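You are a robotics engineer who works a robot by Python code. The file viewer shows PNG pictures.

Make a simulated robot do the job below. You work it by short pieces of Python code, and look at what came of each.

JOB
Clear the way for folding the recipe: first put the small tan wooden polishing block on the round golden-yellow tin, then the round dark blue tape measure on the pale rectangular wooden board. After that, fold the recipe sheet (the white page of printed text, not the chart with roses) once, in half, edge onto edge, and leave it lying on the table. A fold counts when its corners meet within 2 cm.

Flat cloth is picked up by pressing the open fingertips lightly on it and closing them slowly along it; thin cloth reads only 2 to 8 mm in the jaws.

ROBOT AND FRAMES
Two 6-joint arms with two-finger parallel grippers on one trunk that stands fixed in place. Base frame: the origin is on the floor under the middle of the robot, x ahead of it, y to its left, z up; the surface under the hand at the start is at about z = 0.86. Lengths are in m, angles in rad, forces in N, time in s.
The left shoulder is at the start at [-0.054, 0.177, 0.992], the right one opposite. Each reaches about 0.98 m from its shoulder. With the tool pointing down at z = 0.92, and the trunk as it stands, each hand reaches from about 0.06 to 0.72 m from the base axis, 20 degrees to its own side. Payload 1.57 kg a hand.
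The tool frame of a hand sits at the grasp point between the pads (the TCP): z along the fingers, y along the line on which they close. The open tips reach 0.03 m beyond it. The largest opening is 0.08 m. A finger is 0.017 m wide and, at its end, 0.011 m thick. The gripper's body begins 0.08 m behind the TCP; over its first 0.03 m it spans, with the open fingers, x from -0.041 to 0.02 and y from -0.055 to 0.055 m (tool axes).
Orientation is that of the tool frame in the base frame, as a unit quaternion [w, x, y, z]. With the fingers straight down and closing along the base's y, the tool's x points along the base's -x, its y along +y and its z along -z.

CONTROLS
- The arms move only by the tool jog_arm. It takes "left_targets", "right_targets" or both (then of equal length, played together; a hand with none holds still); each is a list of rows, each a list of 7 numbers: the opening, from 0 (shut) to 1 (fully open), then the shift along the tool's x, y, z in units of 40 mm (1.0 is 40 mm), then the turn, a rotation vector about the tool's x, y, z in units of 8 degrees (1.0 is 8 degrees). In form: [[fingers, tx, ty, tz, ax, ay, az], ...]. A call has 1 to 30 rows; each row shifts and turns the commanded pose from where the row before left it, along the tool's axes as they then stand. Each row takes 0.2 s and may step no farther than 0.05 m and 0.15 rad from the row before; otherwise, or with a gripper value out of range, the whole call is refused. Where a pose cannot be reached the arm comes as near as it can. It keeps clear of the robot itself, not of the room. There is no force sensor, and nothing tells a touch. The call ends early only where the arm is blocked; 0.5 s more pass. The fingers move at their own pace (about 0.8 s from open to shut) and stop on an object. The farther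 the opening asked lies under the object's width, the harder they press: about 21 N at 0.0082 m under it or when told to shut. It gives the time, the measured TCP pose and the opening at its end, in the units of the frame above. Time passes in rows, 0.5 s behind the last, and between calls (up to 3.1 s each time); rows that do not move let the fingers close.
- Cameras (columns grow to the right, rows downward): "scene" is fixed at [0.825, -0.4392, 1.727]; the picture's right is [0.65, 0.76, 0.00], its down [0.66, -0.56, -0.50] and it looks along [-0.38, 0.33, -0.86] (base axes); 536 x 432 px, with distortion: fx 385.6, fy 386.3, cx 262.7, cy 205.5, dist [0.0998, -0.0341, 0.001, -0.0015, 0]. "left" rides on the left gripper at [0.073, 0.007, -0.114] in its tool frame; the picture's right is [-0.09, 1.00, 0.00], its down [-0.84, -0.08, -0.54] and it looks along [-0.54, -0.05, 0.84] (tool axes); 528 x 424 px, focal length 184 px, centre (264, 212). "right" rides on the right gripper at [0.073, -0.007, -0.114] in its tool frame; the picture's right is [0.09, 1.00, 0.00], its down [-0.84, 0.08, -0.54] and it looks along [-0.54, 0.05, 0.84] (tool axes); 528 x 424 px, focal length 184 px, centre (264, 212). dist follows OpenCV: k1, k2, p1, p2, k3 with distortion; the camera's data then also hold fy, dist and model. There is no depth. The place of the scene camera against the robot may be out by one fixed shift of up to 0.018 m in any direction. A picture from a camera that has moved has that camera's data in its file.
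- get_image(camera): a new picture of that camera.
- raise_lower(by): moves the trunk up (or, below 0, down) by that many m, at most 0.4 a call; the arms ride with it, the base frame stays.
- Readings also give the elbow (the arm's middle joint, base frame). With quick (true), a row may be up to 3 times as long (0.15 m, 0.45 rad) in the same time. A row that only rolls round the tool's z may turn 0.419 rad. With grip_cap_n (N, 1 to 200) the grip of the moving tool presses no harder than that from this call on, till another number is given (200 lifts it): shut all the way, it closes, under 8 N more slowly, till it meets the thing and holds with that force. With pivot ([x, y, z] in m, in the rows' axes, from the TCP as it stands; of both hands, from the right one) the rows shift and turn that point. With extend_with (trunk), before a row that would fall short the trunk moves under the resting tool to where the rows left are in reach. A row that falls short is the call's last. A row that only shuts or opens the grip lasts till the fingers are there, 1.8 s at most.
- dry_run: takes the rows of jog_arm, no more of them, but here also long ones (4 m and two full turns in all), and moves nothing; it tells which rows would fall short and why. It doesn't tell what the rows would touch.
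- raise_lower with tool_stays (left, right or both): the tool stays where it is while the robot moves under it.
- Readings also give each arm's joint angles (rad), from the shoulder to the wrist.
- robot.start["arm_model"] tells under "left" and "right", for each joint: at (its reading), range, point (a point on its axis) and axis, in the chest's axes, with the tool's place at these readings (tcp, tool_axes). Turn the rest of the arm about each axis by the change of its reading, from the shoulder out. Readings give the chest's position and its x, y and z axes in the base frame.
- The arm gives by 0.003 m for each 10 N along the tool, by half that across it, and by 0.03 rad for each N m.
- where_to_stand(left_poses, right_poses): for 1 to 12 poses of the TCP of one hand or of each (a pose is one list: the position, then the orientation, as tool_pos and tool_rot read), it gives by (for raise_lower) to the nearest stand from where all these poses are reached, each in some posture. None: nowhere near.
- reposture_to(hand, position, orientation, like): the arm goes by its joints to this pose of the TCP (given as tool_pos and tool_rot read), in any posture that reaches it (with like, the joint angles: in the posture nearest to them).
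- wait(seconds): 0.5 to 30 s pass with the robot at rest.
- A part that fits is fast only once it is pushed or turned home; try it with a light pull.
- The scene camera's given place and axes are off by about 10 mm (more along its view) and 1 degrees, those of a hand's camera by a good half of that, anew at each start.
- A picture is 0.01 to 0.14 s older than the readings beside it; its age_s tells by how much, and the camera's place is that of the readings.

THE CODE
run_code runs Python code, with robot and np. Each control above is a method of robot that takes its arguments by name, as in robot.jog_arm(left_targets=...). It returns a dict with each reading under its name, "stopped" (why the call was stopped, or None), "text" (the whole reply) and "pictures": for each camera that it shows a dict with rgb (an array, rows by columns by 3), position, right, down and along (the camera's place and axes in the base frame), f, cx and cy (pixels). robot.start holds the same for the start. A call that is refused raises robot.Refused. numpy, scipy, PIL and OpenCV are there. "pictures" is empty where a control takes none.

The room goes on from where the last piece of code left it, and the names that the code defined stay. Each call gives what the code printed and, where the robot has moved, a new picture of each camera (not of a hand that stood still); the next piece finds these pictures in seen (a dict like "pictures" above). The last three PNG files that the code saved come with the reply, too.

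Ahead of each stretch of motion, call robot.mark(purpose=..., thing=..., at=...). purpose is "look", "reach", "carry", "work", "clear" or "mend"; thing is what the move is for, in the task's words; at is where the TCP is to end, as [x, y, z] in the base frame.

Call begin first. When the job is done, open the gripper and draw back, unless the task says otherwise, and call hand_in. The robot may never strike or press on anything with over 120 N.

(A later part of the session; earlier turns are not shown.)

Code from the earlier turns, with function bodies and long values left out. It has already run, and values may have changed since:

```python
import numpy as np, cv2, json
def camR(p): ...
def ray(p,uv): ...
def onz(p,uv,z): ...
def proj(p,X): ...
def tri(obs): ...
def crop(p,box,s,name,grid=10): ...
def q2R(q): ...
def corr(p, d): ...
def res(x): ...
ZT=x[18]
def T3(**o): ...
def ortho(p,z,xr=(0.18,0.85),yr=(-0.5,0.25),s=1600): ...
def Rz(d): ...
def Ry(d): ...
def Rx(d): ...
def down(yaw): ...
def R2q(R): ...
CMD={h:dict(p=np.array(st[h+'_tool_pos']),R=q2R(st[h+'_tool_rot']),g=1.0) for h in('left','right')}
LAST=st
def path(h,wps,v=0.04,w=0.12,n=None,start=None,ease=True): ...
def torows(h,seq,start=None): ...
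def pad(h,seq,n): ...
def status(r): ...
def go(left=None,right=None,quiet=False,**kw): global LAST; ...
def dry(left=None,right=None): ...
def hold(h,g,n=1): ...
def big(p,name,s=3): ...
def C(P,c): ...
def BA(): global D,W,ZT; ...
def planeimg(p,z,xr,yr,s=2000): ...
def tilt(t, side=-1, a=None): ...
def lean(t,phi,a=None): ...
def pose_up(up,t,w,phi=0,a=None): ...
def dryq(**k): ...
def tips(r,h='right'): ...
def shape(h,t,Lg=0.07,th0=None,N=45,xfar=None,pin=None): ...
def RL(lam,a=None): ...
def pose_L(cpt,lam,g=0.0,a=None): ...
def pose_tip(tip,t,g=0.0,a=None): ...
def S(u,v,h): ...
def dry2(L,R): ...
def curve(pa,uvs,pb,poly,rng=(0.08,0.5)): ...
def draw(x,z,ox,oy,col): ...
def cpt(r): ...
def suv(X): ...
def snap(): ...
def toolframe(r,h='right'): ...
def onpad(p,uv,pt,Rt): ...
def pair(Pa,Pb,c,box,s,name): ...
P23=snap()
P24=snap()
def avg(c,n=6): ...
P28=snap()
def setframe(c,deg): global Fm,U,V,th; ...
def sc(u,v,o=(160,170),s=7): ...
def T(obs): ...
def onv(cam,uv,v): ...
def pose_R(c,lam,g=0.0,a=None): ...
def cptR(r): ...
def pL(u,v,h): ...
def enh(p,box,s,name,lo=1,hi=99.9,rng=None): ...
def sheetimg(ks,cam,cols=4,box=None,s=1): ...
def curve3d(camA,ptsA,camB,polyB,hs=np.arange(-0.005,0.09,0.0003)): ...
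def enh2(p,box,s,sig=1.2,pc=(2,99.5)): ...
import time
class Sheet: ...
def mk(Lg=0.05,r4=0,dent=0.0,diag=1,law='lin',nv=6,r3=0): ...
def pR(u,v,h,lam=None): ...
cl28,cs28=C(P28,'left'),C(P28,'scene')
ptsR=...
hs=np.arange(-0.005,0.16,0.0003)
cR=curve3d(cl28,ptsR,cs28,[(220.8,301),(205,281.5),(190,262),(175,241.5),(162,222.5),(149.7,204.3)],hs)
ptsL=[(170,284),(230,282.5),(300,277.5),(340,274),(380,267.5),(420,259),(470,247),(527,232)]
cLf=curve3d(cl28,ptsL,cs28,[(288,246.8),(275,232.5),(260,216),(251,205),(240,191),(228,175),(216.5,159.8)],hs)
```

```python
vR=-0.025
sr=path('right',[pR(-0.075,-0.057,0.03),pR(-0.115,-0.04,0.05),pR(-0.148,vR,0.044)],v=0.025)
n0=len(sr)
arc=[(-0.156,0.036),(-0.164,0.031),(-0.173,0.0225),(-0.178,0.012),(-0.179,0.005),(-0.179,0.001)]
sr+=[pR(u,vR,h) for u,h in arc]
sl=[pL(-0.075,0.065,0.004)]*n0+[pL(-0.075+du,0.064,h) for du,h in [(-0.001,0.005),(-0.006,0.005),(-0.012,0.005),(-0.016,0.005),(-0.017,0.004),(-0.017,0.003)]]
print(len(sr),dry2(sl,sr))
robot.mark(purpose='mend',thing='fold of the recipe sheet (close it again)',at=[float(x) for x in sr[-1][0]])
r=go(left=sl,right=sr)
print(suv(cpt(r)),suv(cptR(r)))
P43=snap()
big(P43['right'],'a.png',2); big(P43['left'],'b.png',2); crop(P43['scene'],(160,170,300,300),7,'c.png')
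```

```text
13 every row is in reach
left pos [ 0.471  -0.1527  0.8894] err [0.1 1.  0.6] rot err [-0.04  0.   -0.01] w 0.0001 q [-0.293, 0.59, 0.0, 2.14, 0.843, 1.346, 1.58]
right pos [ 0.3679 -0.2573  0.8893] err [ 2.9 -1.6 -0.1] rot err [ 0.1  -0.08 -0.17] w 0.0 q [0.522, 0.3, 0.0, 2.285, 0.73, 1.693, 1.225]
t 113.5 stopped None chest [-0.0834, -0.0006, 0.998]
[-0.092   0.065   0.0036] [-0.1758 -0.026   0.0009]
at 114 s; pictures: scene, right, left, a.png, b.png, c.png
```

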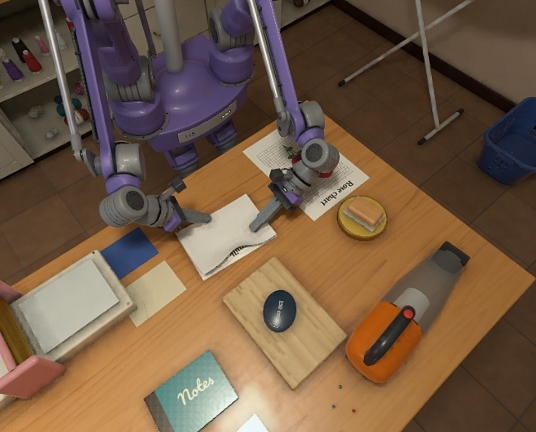

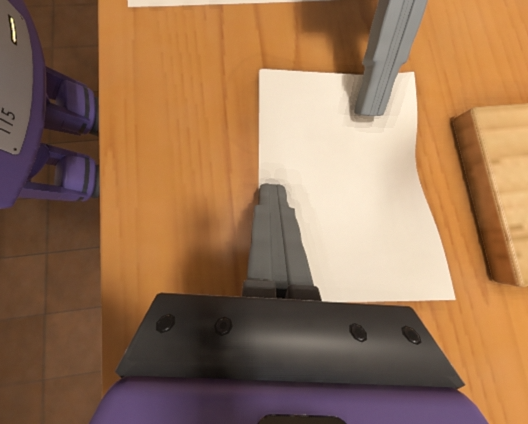

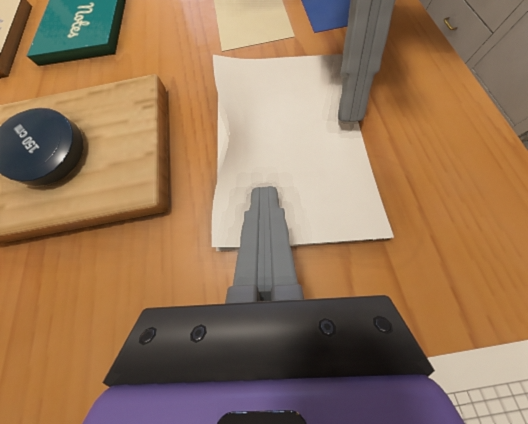

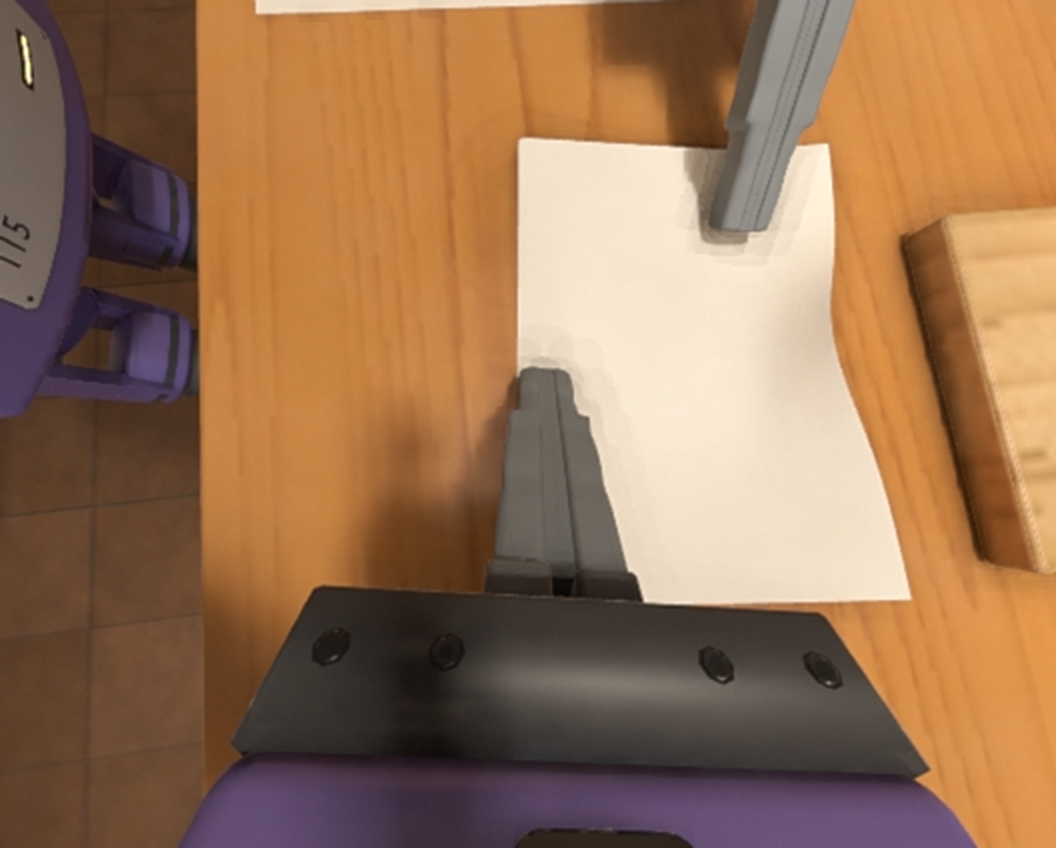

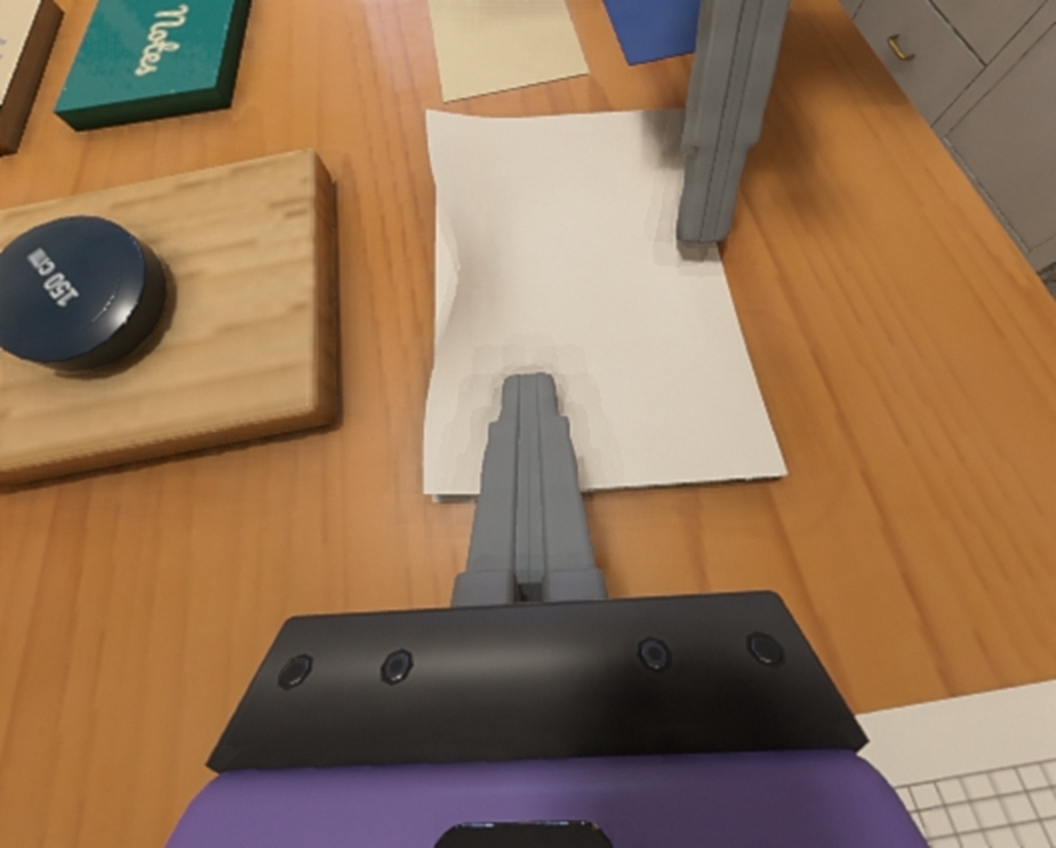

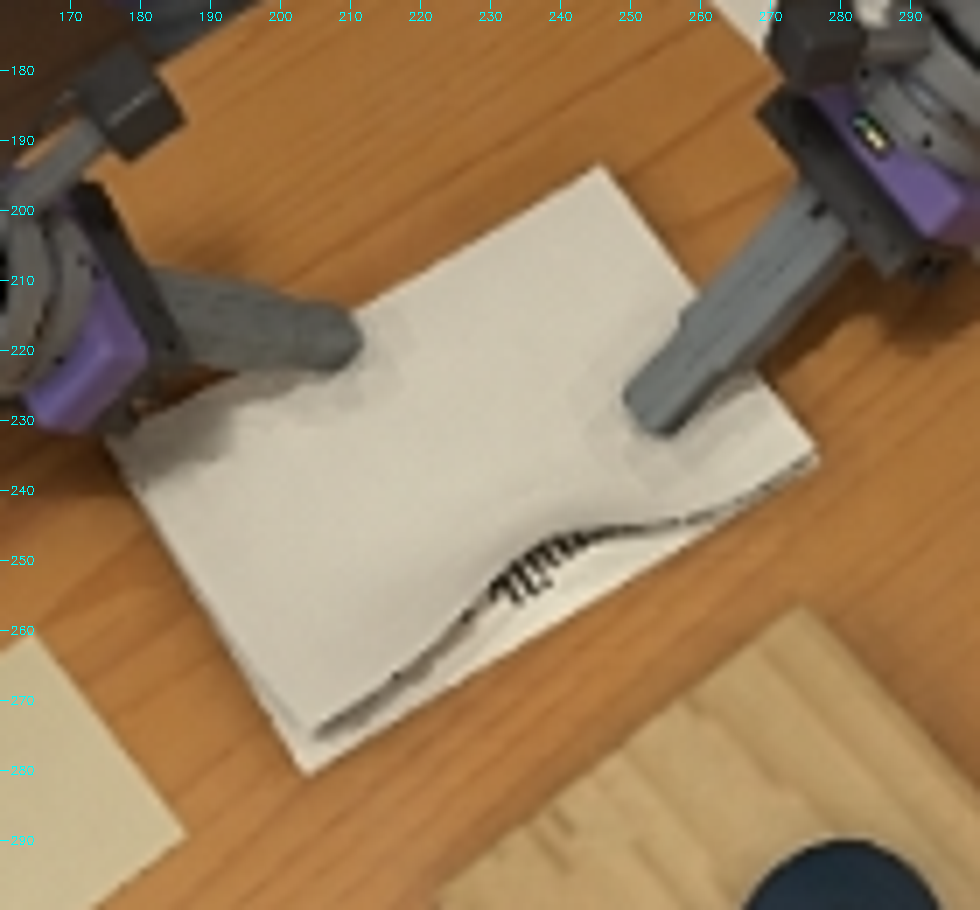

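```python
cl,cr,cs=C(P43,'left'),C(P43,'right'),C(P43,'scene')
print('topL',T([(cl,(212,246.8)),(cr,(414.5,72))]))
print('topR',T([(cl,(213,55)),(cr,(455.3,299.5))]))
print('botR',suv(onz(cs,(203.8,281),ZT+0.001)),'botL',suv(onz(cl,(216.5,250.5),ZT+0.001)))
print('foldL',T([(cl,(394,237.5)),(cr,(259.5,69))]))
print('notch',T([(cl,(229.5,135)),(cs,(238,248))]))
sl=[pL(-0.092,0.0635,0.0),pL(-0.092,0.0625,-0.002)]
sr=hold('right',0.0,2)+path('right',[pR(-0.177,-0.027,0.012),pR(-0.165,-0.04,0.058)],v=0.012)
print(dry2(pad('left',sl,len(sr)),sr))
robot.mark(purpose='clear',thing='fold of the recipe sheet',at=[float(x) for x in sr[-1][0]])
r=go(left=sl,right=sr)
print(suv(cpt(r)),suv(cptR(r)))
P44=snap()
big(P44['right'],'a.png',2); big(P44['left'],'b.png',2); crop(P44['scene'],(160,170,300,300),7,'c.png')
```

```text
topL (array([-0.0488,  0.1057,  0.0136]), ([array([-1.3, -0.6]), array([-1.4, -0.2])],))
topR (array([-0.0375, -0.0939,  0.0272]), ([array([-0.5, -0.6]), array([-1.2, -0.5])],))
botR [-0.033  -0.1008  0.0007] botL [-0.0496  0.108   0.0007]
foldL (array([-0.1943,  0.0988,  0.0075]), ([array([-0.8, -0.2]), array([-0.5, -0.5])],))
notch (array([-0.0595,  0.0043,  0.0201]), ([array([-0.3,  0.3]), array([-0.1, -0.1])],))
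every row is in reach
left pos [ 0.471  -0.1538  0.8867] err [0.4 1.4 2.9] rot err [-0.59 -0.08  0.13] w 0.0001 q [-0.293, 0.597, 0.0, 2.149, 0.85, 1.344, 1.58]
right pos [ 0.3776 -0.2722  0.9453] err [ 1.5  0.8 -1.1] rot err [-0.15 -0.01 -0.07] w 0.0 q [0.55, 0.223, 0.0, 2.086, 0.723, 1.712, 1.204]
t 115.6 stopped None chest [-0.0838, -0.0002, 0.9979]
[-0.0917  0.0637  0.0011] [-0.1636 -0.039   0.0568]
at 116 s; pictures: scene, right, a.png, b.png, c.png
```

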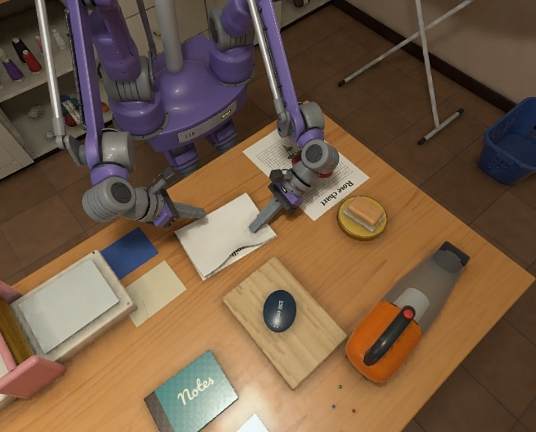

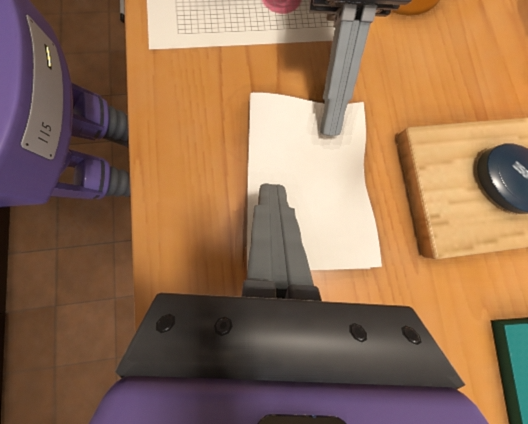

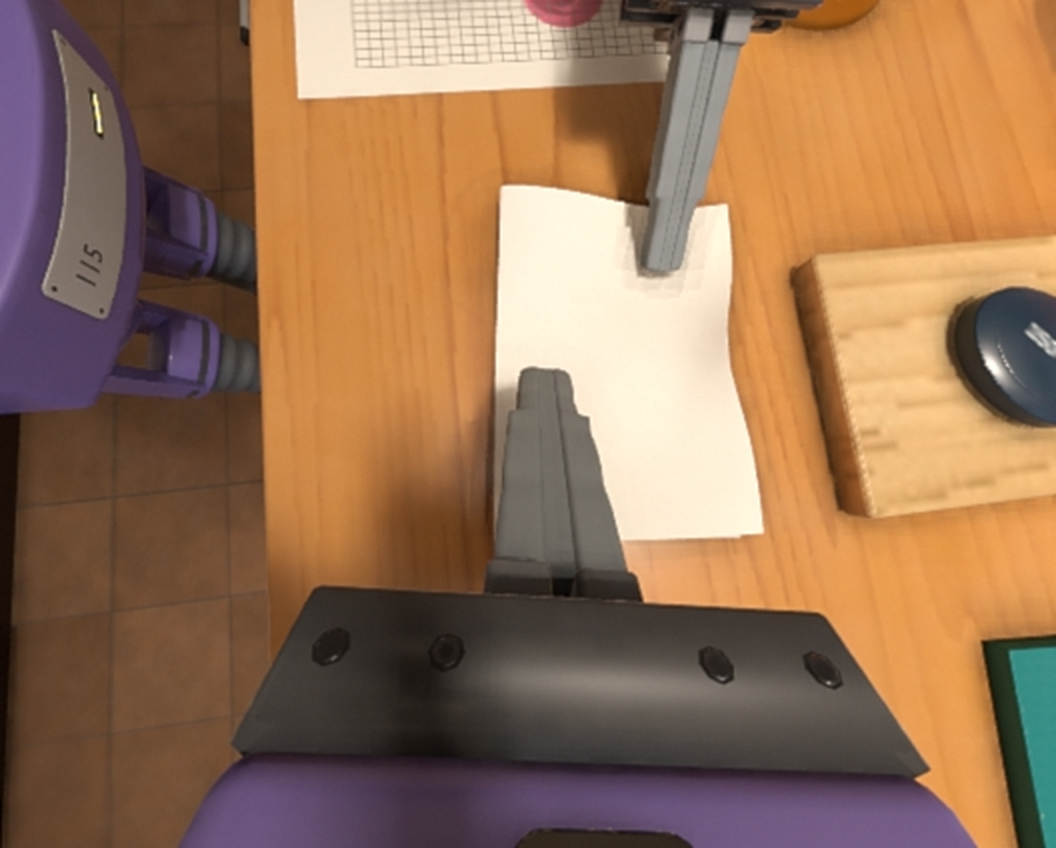

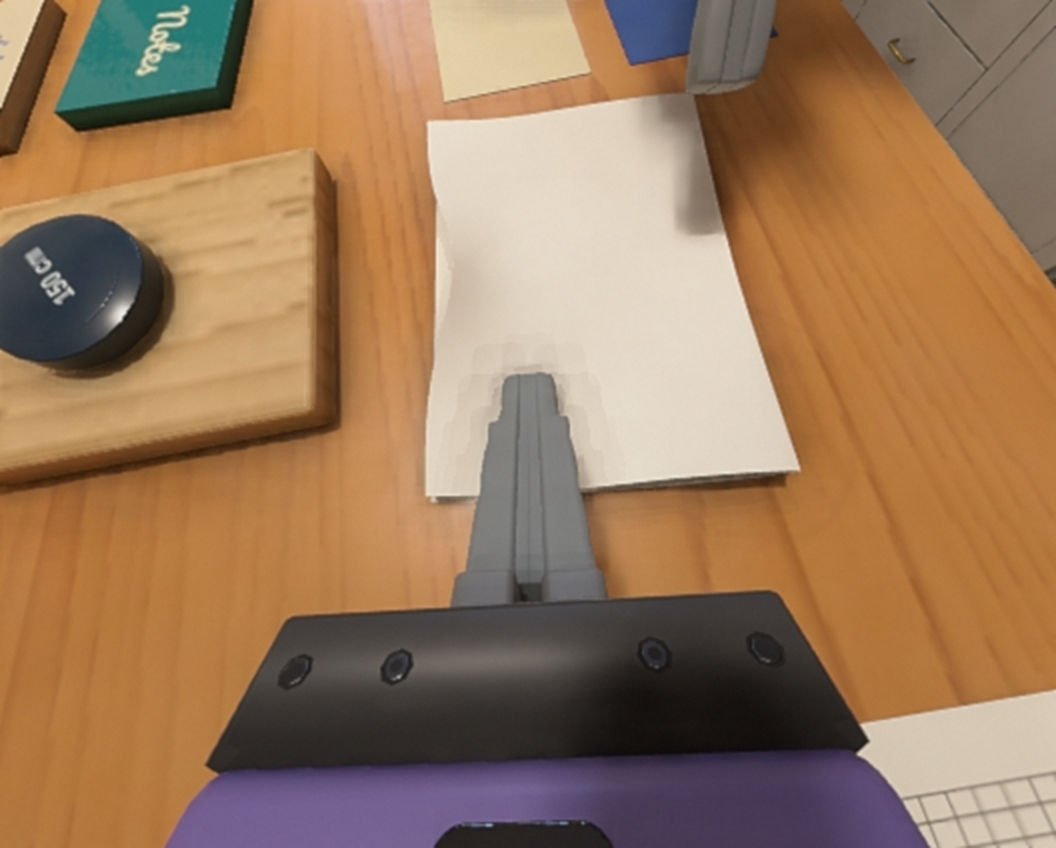

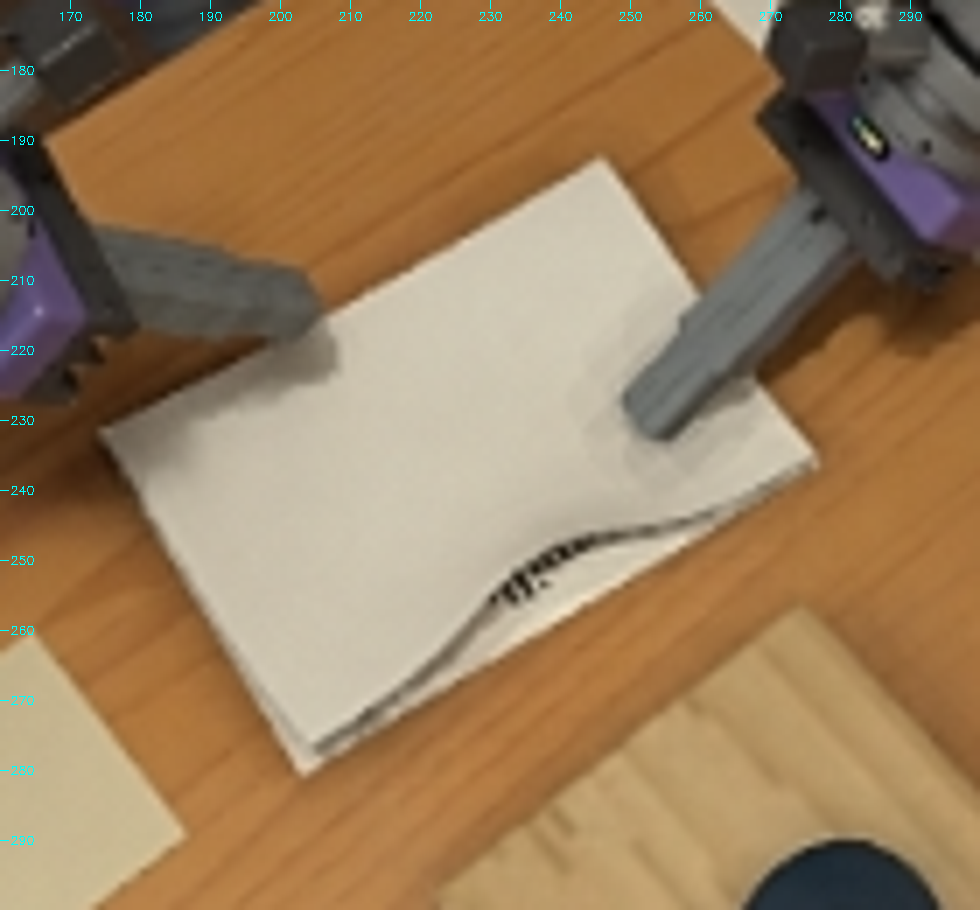

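```python
cl,cr,cs=C(P44,'left'),C(P44,'right'),C(P44,'scene')
crop(P44['left'],(200,30,420,270),4,'a.png'); crop(P44['right'],(235,80,400,280),5,'b.png')
print('topL',T([(cl,(213,248)),(cr,(364,102))]))
print('topR',T([(cl,(213.7,60.7)),(cr,(381.7,266.5))]))
print('botR',suv(onz(cs,(203.3,281),ZT+0.001)),'botL',suv(onz(cl,(215.5,250.5),ZT+0.001)))
print('foldL',T([(cl,(400,235)),(cr,(250.5,93))]),T([(cl,(400,235)),(cs,(246,192.3))]))
print('foldR',T([(cl,(347,47)),(cs,(174,231.3))]))
print('notch',T([(cl,(225.5,135)),(cs,(238,249))]))
print(CMD['left']['p'],CMD['right']['p'],suv(cpt(LAST)),suv(cptR(LAST)))
```

```text
topL (array([-0.0486,  0.1065,  0.0084]), ([array([-1.6, -0.4]), array([-1.1, -0.1])],))
topR (array([-0.0345, -0.0972,  0.0166]), ([array([-0.7, -0.5]), array([-0.9, -0.2])],))
botR [-0.0336 -0.1019  0.0007] botL [-0.0495  0.108   0.0007]
foldL (array([-0.1922,  0.0988,  0.0148]), ([array([0.5, 0.1]), array([0.2, 0.2])],)) (array([-0.1932,  0.0985,  0.0141]), ([array([ 1.3, -0. ]), array([0.1, 0.3])],))
foldR (array([-0.1825, -0.1108,  0.0114]), ([array([ 0.4, -0.3]), array([0.1, 0.2])],))
notch (array([-0.0567,  0.0042,  0.0182]), ([array([ 0.9, -0.9]), array([0.4, 0.2])],))
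[ 0.4706 -0.1552  0.8838] [ 0.3761 -0.273   0.9464] [-0.0917  0.0637  0.0011] [-0.1636 -0.039   0.0568]
at 116 s; pictures: a.png, b.png
```

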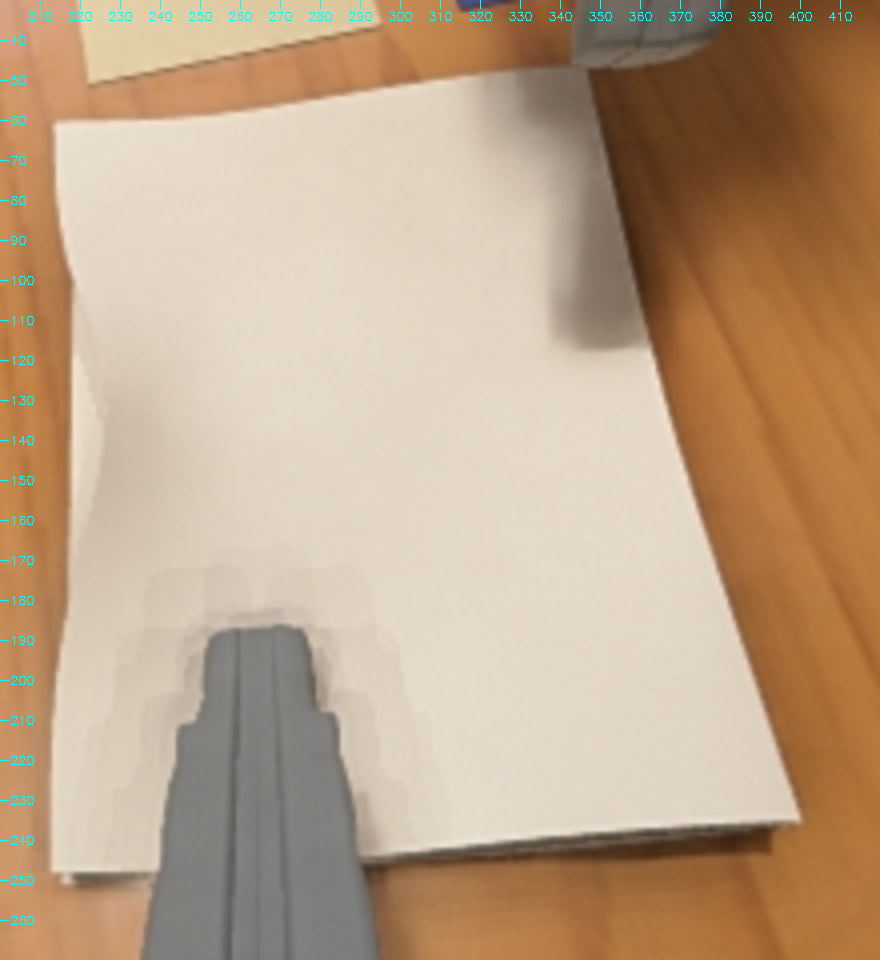

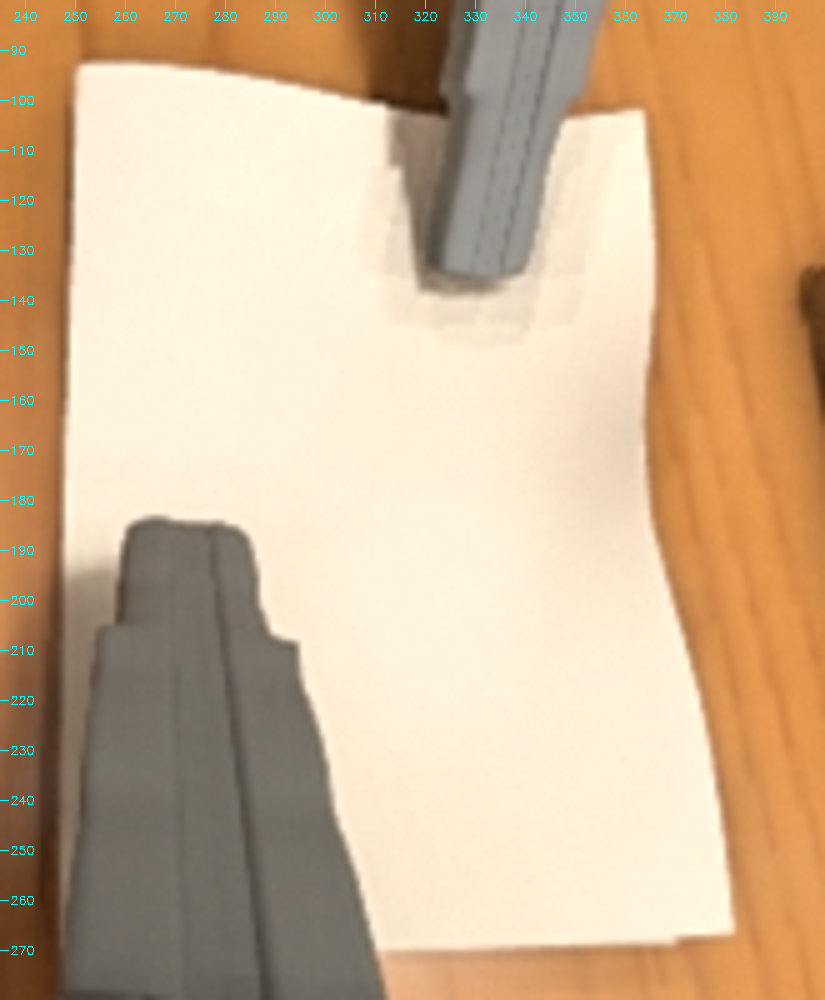

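```python
def mk2(Lg=0.083,r4=150,dent=0.012,diag=1,nv=6,both=False,spread=0.0,ks=3e4,kd=1.0):
    s=Sheet(diag=diag,nv=nv); s.B=Lg**3/(0.297*0.21); s.r[s.rowh(4)]=np.radians(r4); s.ks=ks
    if both:
        have={tuple(e) for e in s.E}; ex=[]
        for i in range(8):
            for j in range(nv):
                for a,b in((s.I(i,j),s.I(i+1,j+1)),(s.I(i+1,j),s.I(i,j+1))):
                    if (min(a,b),max(a,b)) not in have: ex.append((min(a,b),max(a,b)))
        s.E=np.vstack([s.E,ex]); s.l0=np.linalg.norm(s.X0[s.E[:,0]]-s.X0[s.E[:,1]],axis=1)
    Xd=s.X0.copy(); j=nv//2; Xd[s.I(8,j),0]+=dent
    if spread: Xd[s.I(8,j-1),0]+=dent*spread; Xd[s.I(8,j+1),0]+=dent*spread
    l=np.linalg.norm(Xd[s.E[:,0]]-Xd[s.E[:,1]],axis=1); s.l0=np.minimum(s.l0,l)
    s.pins=[(s.I(0,0),s.X0[s.I(0,0)],np.array([10,10,0.])),(s.I(0,nv),s.X0[s.I(0,nv)],np.array([10,0,0.]))]
    return s
def edgeh(s,X): return np.round(X[s.row==8,2]*1e3).astype(int).tolist(), np.round(X[s.row==7,2]*1e3).astype(int).tolist(), int((X[s.I(8,s.nv//2),0]-X[s.I(0,s.nv//2),0])*1e3), round(s.En)
t0=time.time()
for nv,diag,both,ks in [(6,1,False,3e4),(6,2,False,3e4),(6,3,False,3e4),(4,1,False,3e4),(6,1,True,3e4),(6,1,True,3e3),(4,1,True,3e3)]:
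    print(nv,diag,both,ks)
    for caps in (['R'],['L'],['L','R']):
        s=mk2(nv=nv,diag=diag,both=both,ks=ks); X=s.prof([0,0,5,172,3,0,0])+np.random.randn(len(s.X0),3)*2e-4
        X[s.row==8,2]+=0.01
        s.caps=[(s.I(i,j),0.003) for c_ in caps for i,j in ([(8,0),(7,1)] if c_=='R' else [(8,nv),(7,nv-1)])]
        X=s.solve(X,1500); s.caps=[]; X=s.solve(X,2500); print('  ',caps,edgeh(s,X))
print(time.time()-t0)
```

```text
6 1 False 30000.0
   ['R'] ([31, 23, 15, 8, 13, 14, 12], [21, 12, 4, 2, 12, 13, 11], -13, 1400)
   ['L'] ([13, 9, 7, 9, 6, 4, 2], [8, 5, 2, 13, 10, 7, 4], -12, 1354)
   ['L', 'R'] ([6, 5, 6, 10, 7, 4, 2], [3, 2, 2, 14, 11, 8, 5], -13, 1286)
6 2 False 30000.0
   ['R'] ([9, 14, 16, 8, 12, 14, 17], [10, 16, 16, 2, 5, 8, 11], -16, 1774)
   ['L'] ([17, 14, 12, 8, 16, 14, 9], [11, 8, 5, 2, 16, 16, 10], -16, 1774)
   ['L', 'R'] ([2, 6, 7, 4, 7, 6, 2], [5, 11, 11, 2, 11, 11, 5], -17, 1695)
6 3 False 30000.0
   ['R'] ([8, 7, 6, 7, 6, 7, 8], [6, 5, 2, 8, 2, 5, 6], -13, 1222)
   ['L'] ([8, 7, 6, 7, 6, 7, 8], [6, 5, 2, 8, 2, 5, 6], -13, 1222)
   ['L', 'R'] ([8, 7, 6, 7, 6, 7, 8], [6, 5, 2, 8, 2, 5, 6], -13, 1222)
4 1 False 30000.0
   ['R'] ([26, 16, 9, 13, 16], [16, 5, 2, 7, 12], -13, 1014)
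   ['L'] ([11, 6, 9, 5, 2], [8, 2, 12, 8, 4], -12, 982)
   ['L', 'R'] ([2, 2, 8, 4, 2], [2, 2, 13, 8, 5], -13, 939)
6 1 True 30000.0
   ['R'] ([34, 26, 20, 11, 17, 19, 23], [23, 15, 7, 2, 4, 9, 15], -13, 2918)
   ['L'] ([34, 26, 20, 11, 17, 19, 23], [23, 15, 7, 2, 4, 9, 15], -13, 2918)
   ['L', 'R'] ([2, 4, 7, 3, 7, 5, 2], [3, 6, 11, 2, 11, 7, 3], -13, 3573)
6 1 True 3000.0
   ['R'] ([2, 2, 2, 2, 2, 2, 2], [2, 2, 2, 3, 4, 4, 3], -12, 1038)
   ['L'] ([2, 2, 2, 2, 2, 2, 2], [2, 2, 2, 3, 4, 4, 3], -12, 1038)
   ['L', 'R'] ([2, 2, 3, 6, 4, 2, 2], [3, 4, 7, 11, 9, 6, 4], -12, 1029)
4 1 True 3000.0
   ['R'] ([2, 2, 2, 2, 2], [2, 2, 2, 3, 3], -12, 778)
   ['L'] ([2, 2, 2, 2, 2], [2, 2, 2, 3, 3], -12, 778)
   ['L', 'R'] ([2, 2, 2, 2, 2], [2, 2, 2, 3, 3], -12, 778)
20.72920060157776
at 116 s; pictures: none, as the robot has not moved
```

```python
sr=path('right',[pR(-0.09,-0.072,0.05),pR(-0.045,-0.088,0.027)],v=0.028)
sr+=path('right',[pR(-0.048,-0.088,0.0005)],n=4,start=sr[-1])
n0=len(sr)
sl=hold('left',0.0,n0)+path('left',[pL(-0.091,0.065,0.007),pL(-0.075,0.08,0.011),pL(-0.06,0.094,0.009),pL(-0.062,0.094,0.001)],v=0.009)
print(len(sl),dry2(sl,pad('right',sr,len(sl))))
robot.mark(purpose='work',thing='corners of the recipe sheet (press them together)',at=[float(x) for x in sr[-1][0]])
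r=go(left=sl,right=sr)
print(suv(cpt(r)),suv(cptR(r)))
P45=snap()
big(P45['right'],'a.png',2); big(P45['left'],'b.png',2); crop(P45['scene'],(160,170,300,300),7,'c.png')
```

```text
20 every row is in reach
left pos [ 0.5062 -0.1286  0.8874] err [0.5 1.  0.6] rot err [-0.05 -0.07  0.2 ] w 0.0001 q [-0.237, 0.654, 0.0, 2.082, 0.852, 1.388, 1.541]
right pos [ 0.4845 -0.3421  0.8907] err [ 1.9 -1.   1.8] rot err [ 0.1  -0.08 -0.17] w 0.0 q [0.548, 0.625, 0.0, 2.032, 0.724, 1.709, 1.206]
t 120.1 stopped None chest [-0.0834, -0.0006, 0.998]
[-0.0616  0.095   0.0016] [-0.0459 -0.0886  0.0023]
at 120 s; pictures: scene, right, left, a.png, b.png, c.png
```

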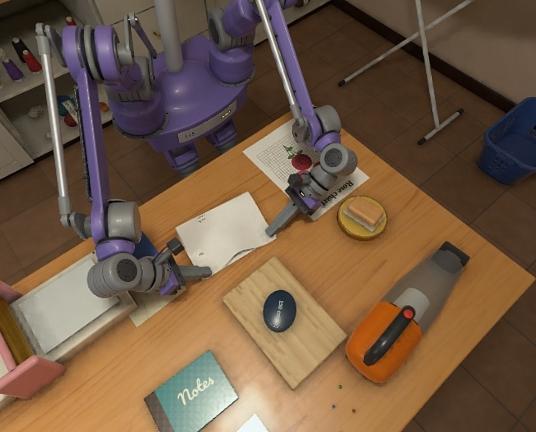

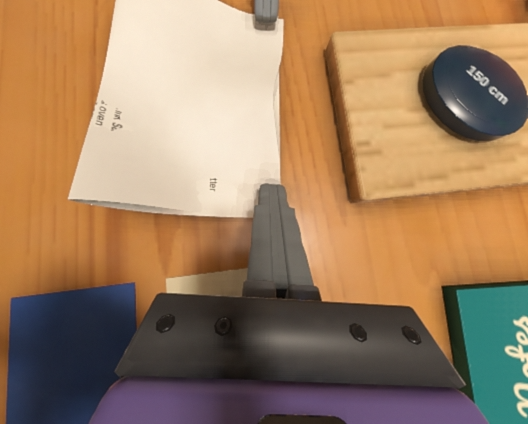

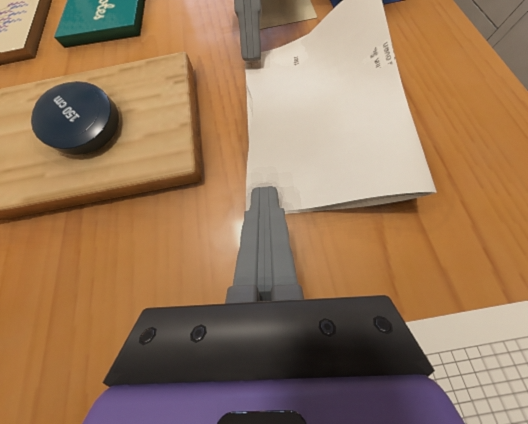

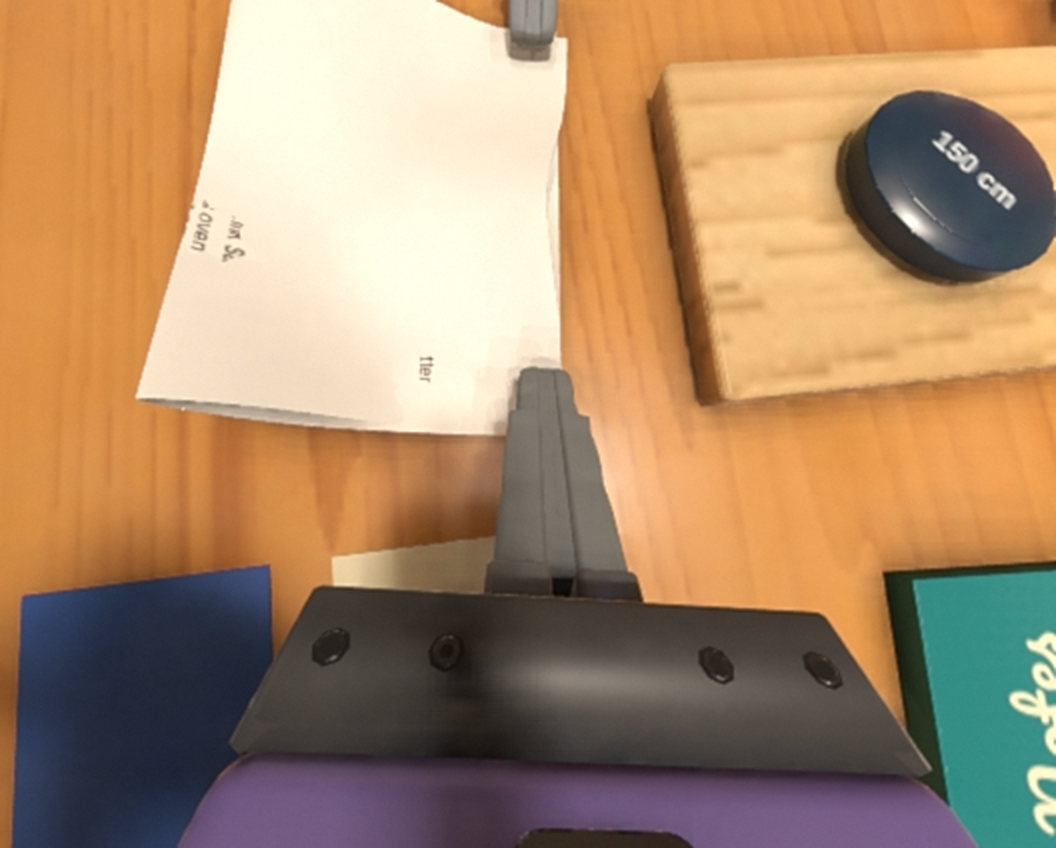

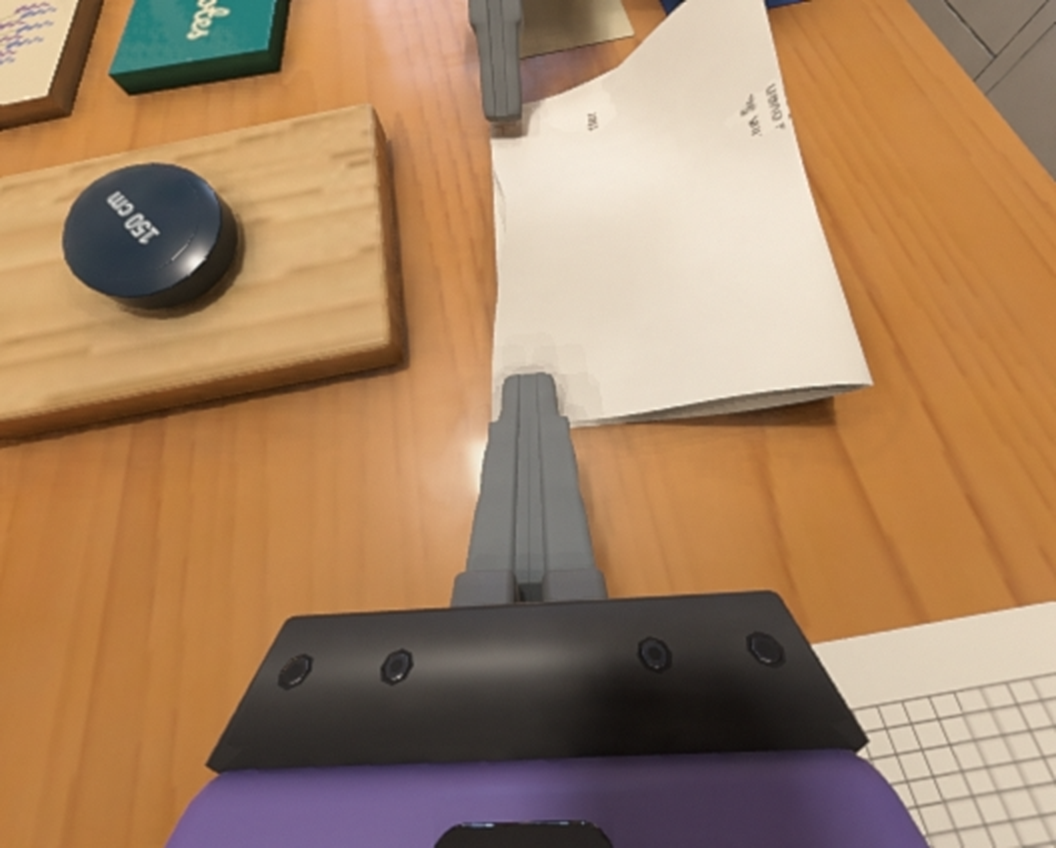

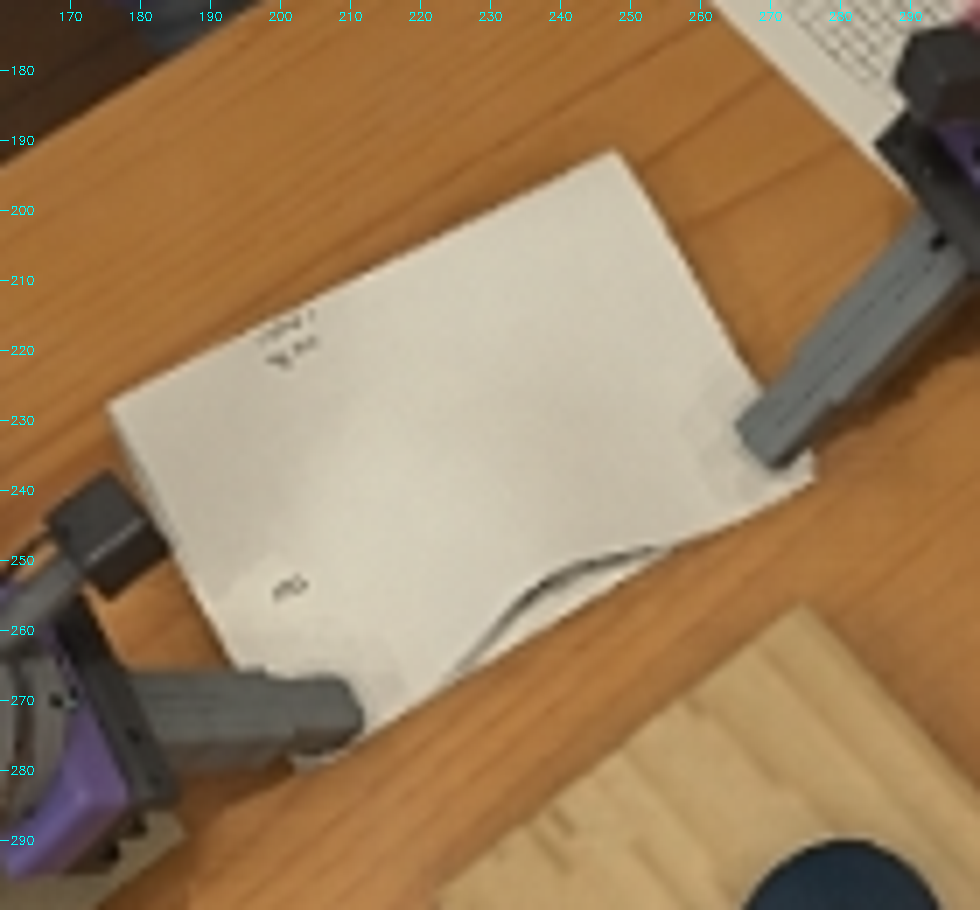

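```python
cl,cr,cs=C(P45,'left'),C(P45,'right'),C(P45,'scene')
crop(P45['right'],(55,150,295,240),5,'a.png'); crop(P45['left'],(235,160,450,230),5,'b.png'); crop(P45['left'],(235,0,410,90),6,'c.png')
print('foldR',T([(cr,(68.3,199.3)),(cs,(175.3,228))]))
print('foldL',T([(cl,(436.5,192.5)),(cs,(247.7,191.3))]))
print('topL',T([(cr,(283.5,19)),(cs,(276.5,238.6))]))
print('print through',T([(cr,(100,114)),(cl,(386,49))]),T([(cr,(213,185)),(cl,(296,61))]))
print('notch',T([(cr,(273.5,103)),(cs,(238,252.5))]))
```

```text
foldR (array([-0.1656, -0.1054,  0.0526]), ([array([-0.4,  0.6]), array([ 0.2, -0. ])],))
foldL (array([-0.1857,  0.1   ,  0.0279]), ([array([1.2, 0.1]), array([0. , 0.2])],))
topL (array([-0.0432,  0.1034,  0.0001]), ([array([0.2, 0.3]), array([-0. , -0.1])],))
print through (array([-0.174 , -0.0393,  0.0334]), ([array([1. , 0.3]), array([ 0.7, -0.5])],)) (array([-0.097 , -0.0773,  0.0029]), ([array([-0.3, -0. ]), array([-0.3,  0.1])],))
notch (array([-0.05  , -0.001 ,  0.0141]), ([array([-1.1, -1.5]), array([-0.1,  0.6])],))
at 120 s; pictures: a.png, b.png, c.png
```

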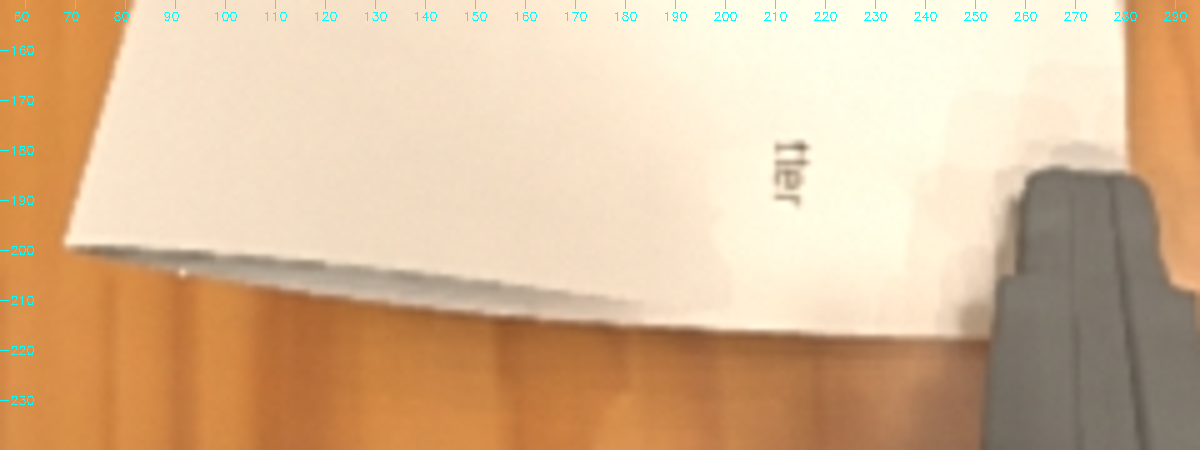

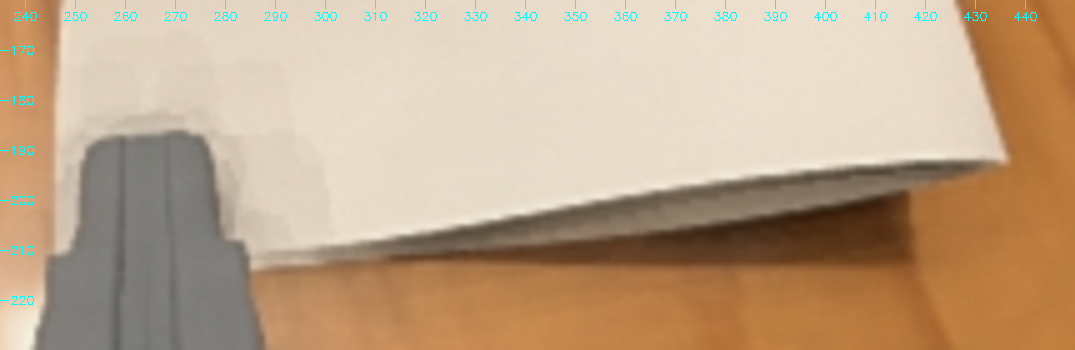

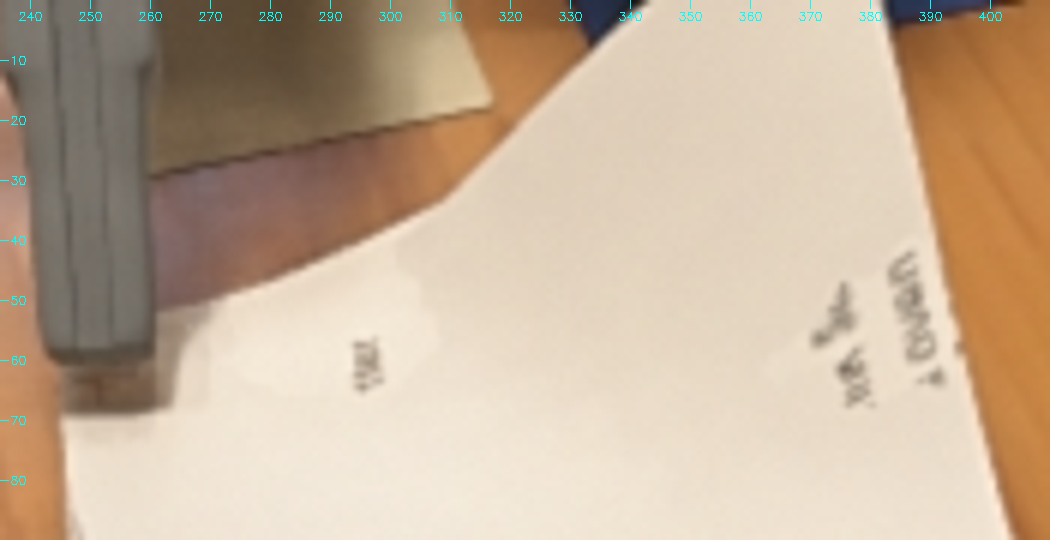

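```python
sl=path('left',[pL(-0.062,0.094,0.012),pL(-0.062,0.098,0.03),pL(-0.065,0.125,0.055)],n=10)
sr=path('right',[pR(-0.048,-0.088,0.012),pR(-0.048,-0.092,0.03),pR(-0.052,-0.12,0.055)],n=10)
print(dry2(sl,sr))
robot.mark(purpose='clear',thing='recipe sheet',at=[float(x) for x in sr[-1][0]])
r=go(left=sl,right=sr)
print(suv(cpt(r)),suv(cptR(r)))
P46=snap()
big(P46['right'],'a.png',2); big(P46['left'],'b.png',2); crop(P46['scene'],(160,170,300,300),7,'c.png')
```

```text
every row is in reach
left pos [ 0.5089 -0.0966  0.9395] err [ 0.6  1.9 -1.3] rot err [-0.05 -0.07  0.2 ] w 0.0001 q [-0.187, 0.555, 0.0, 1.962, 0.857, 1.426, 1.508]
right pos [ 0.4747 -0.3732  0.9437] err [ 1.7 -1.3  0.3] rot err [ 0.1  -0.08 -0.17] w 0.0 q [0.609, 0.572, 0.0, 1.888, 0.717, 1.749, 1.159]
t 122.5 stopped None chest [-0.0834, -0.0006, 0.9979]
[-0.0647  0.127   0.0537] [-0.05   -0.1209  0.0553]
at 122 s; pictures: scene, right, left, a.png, b.png, c.png
```

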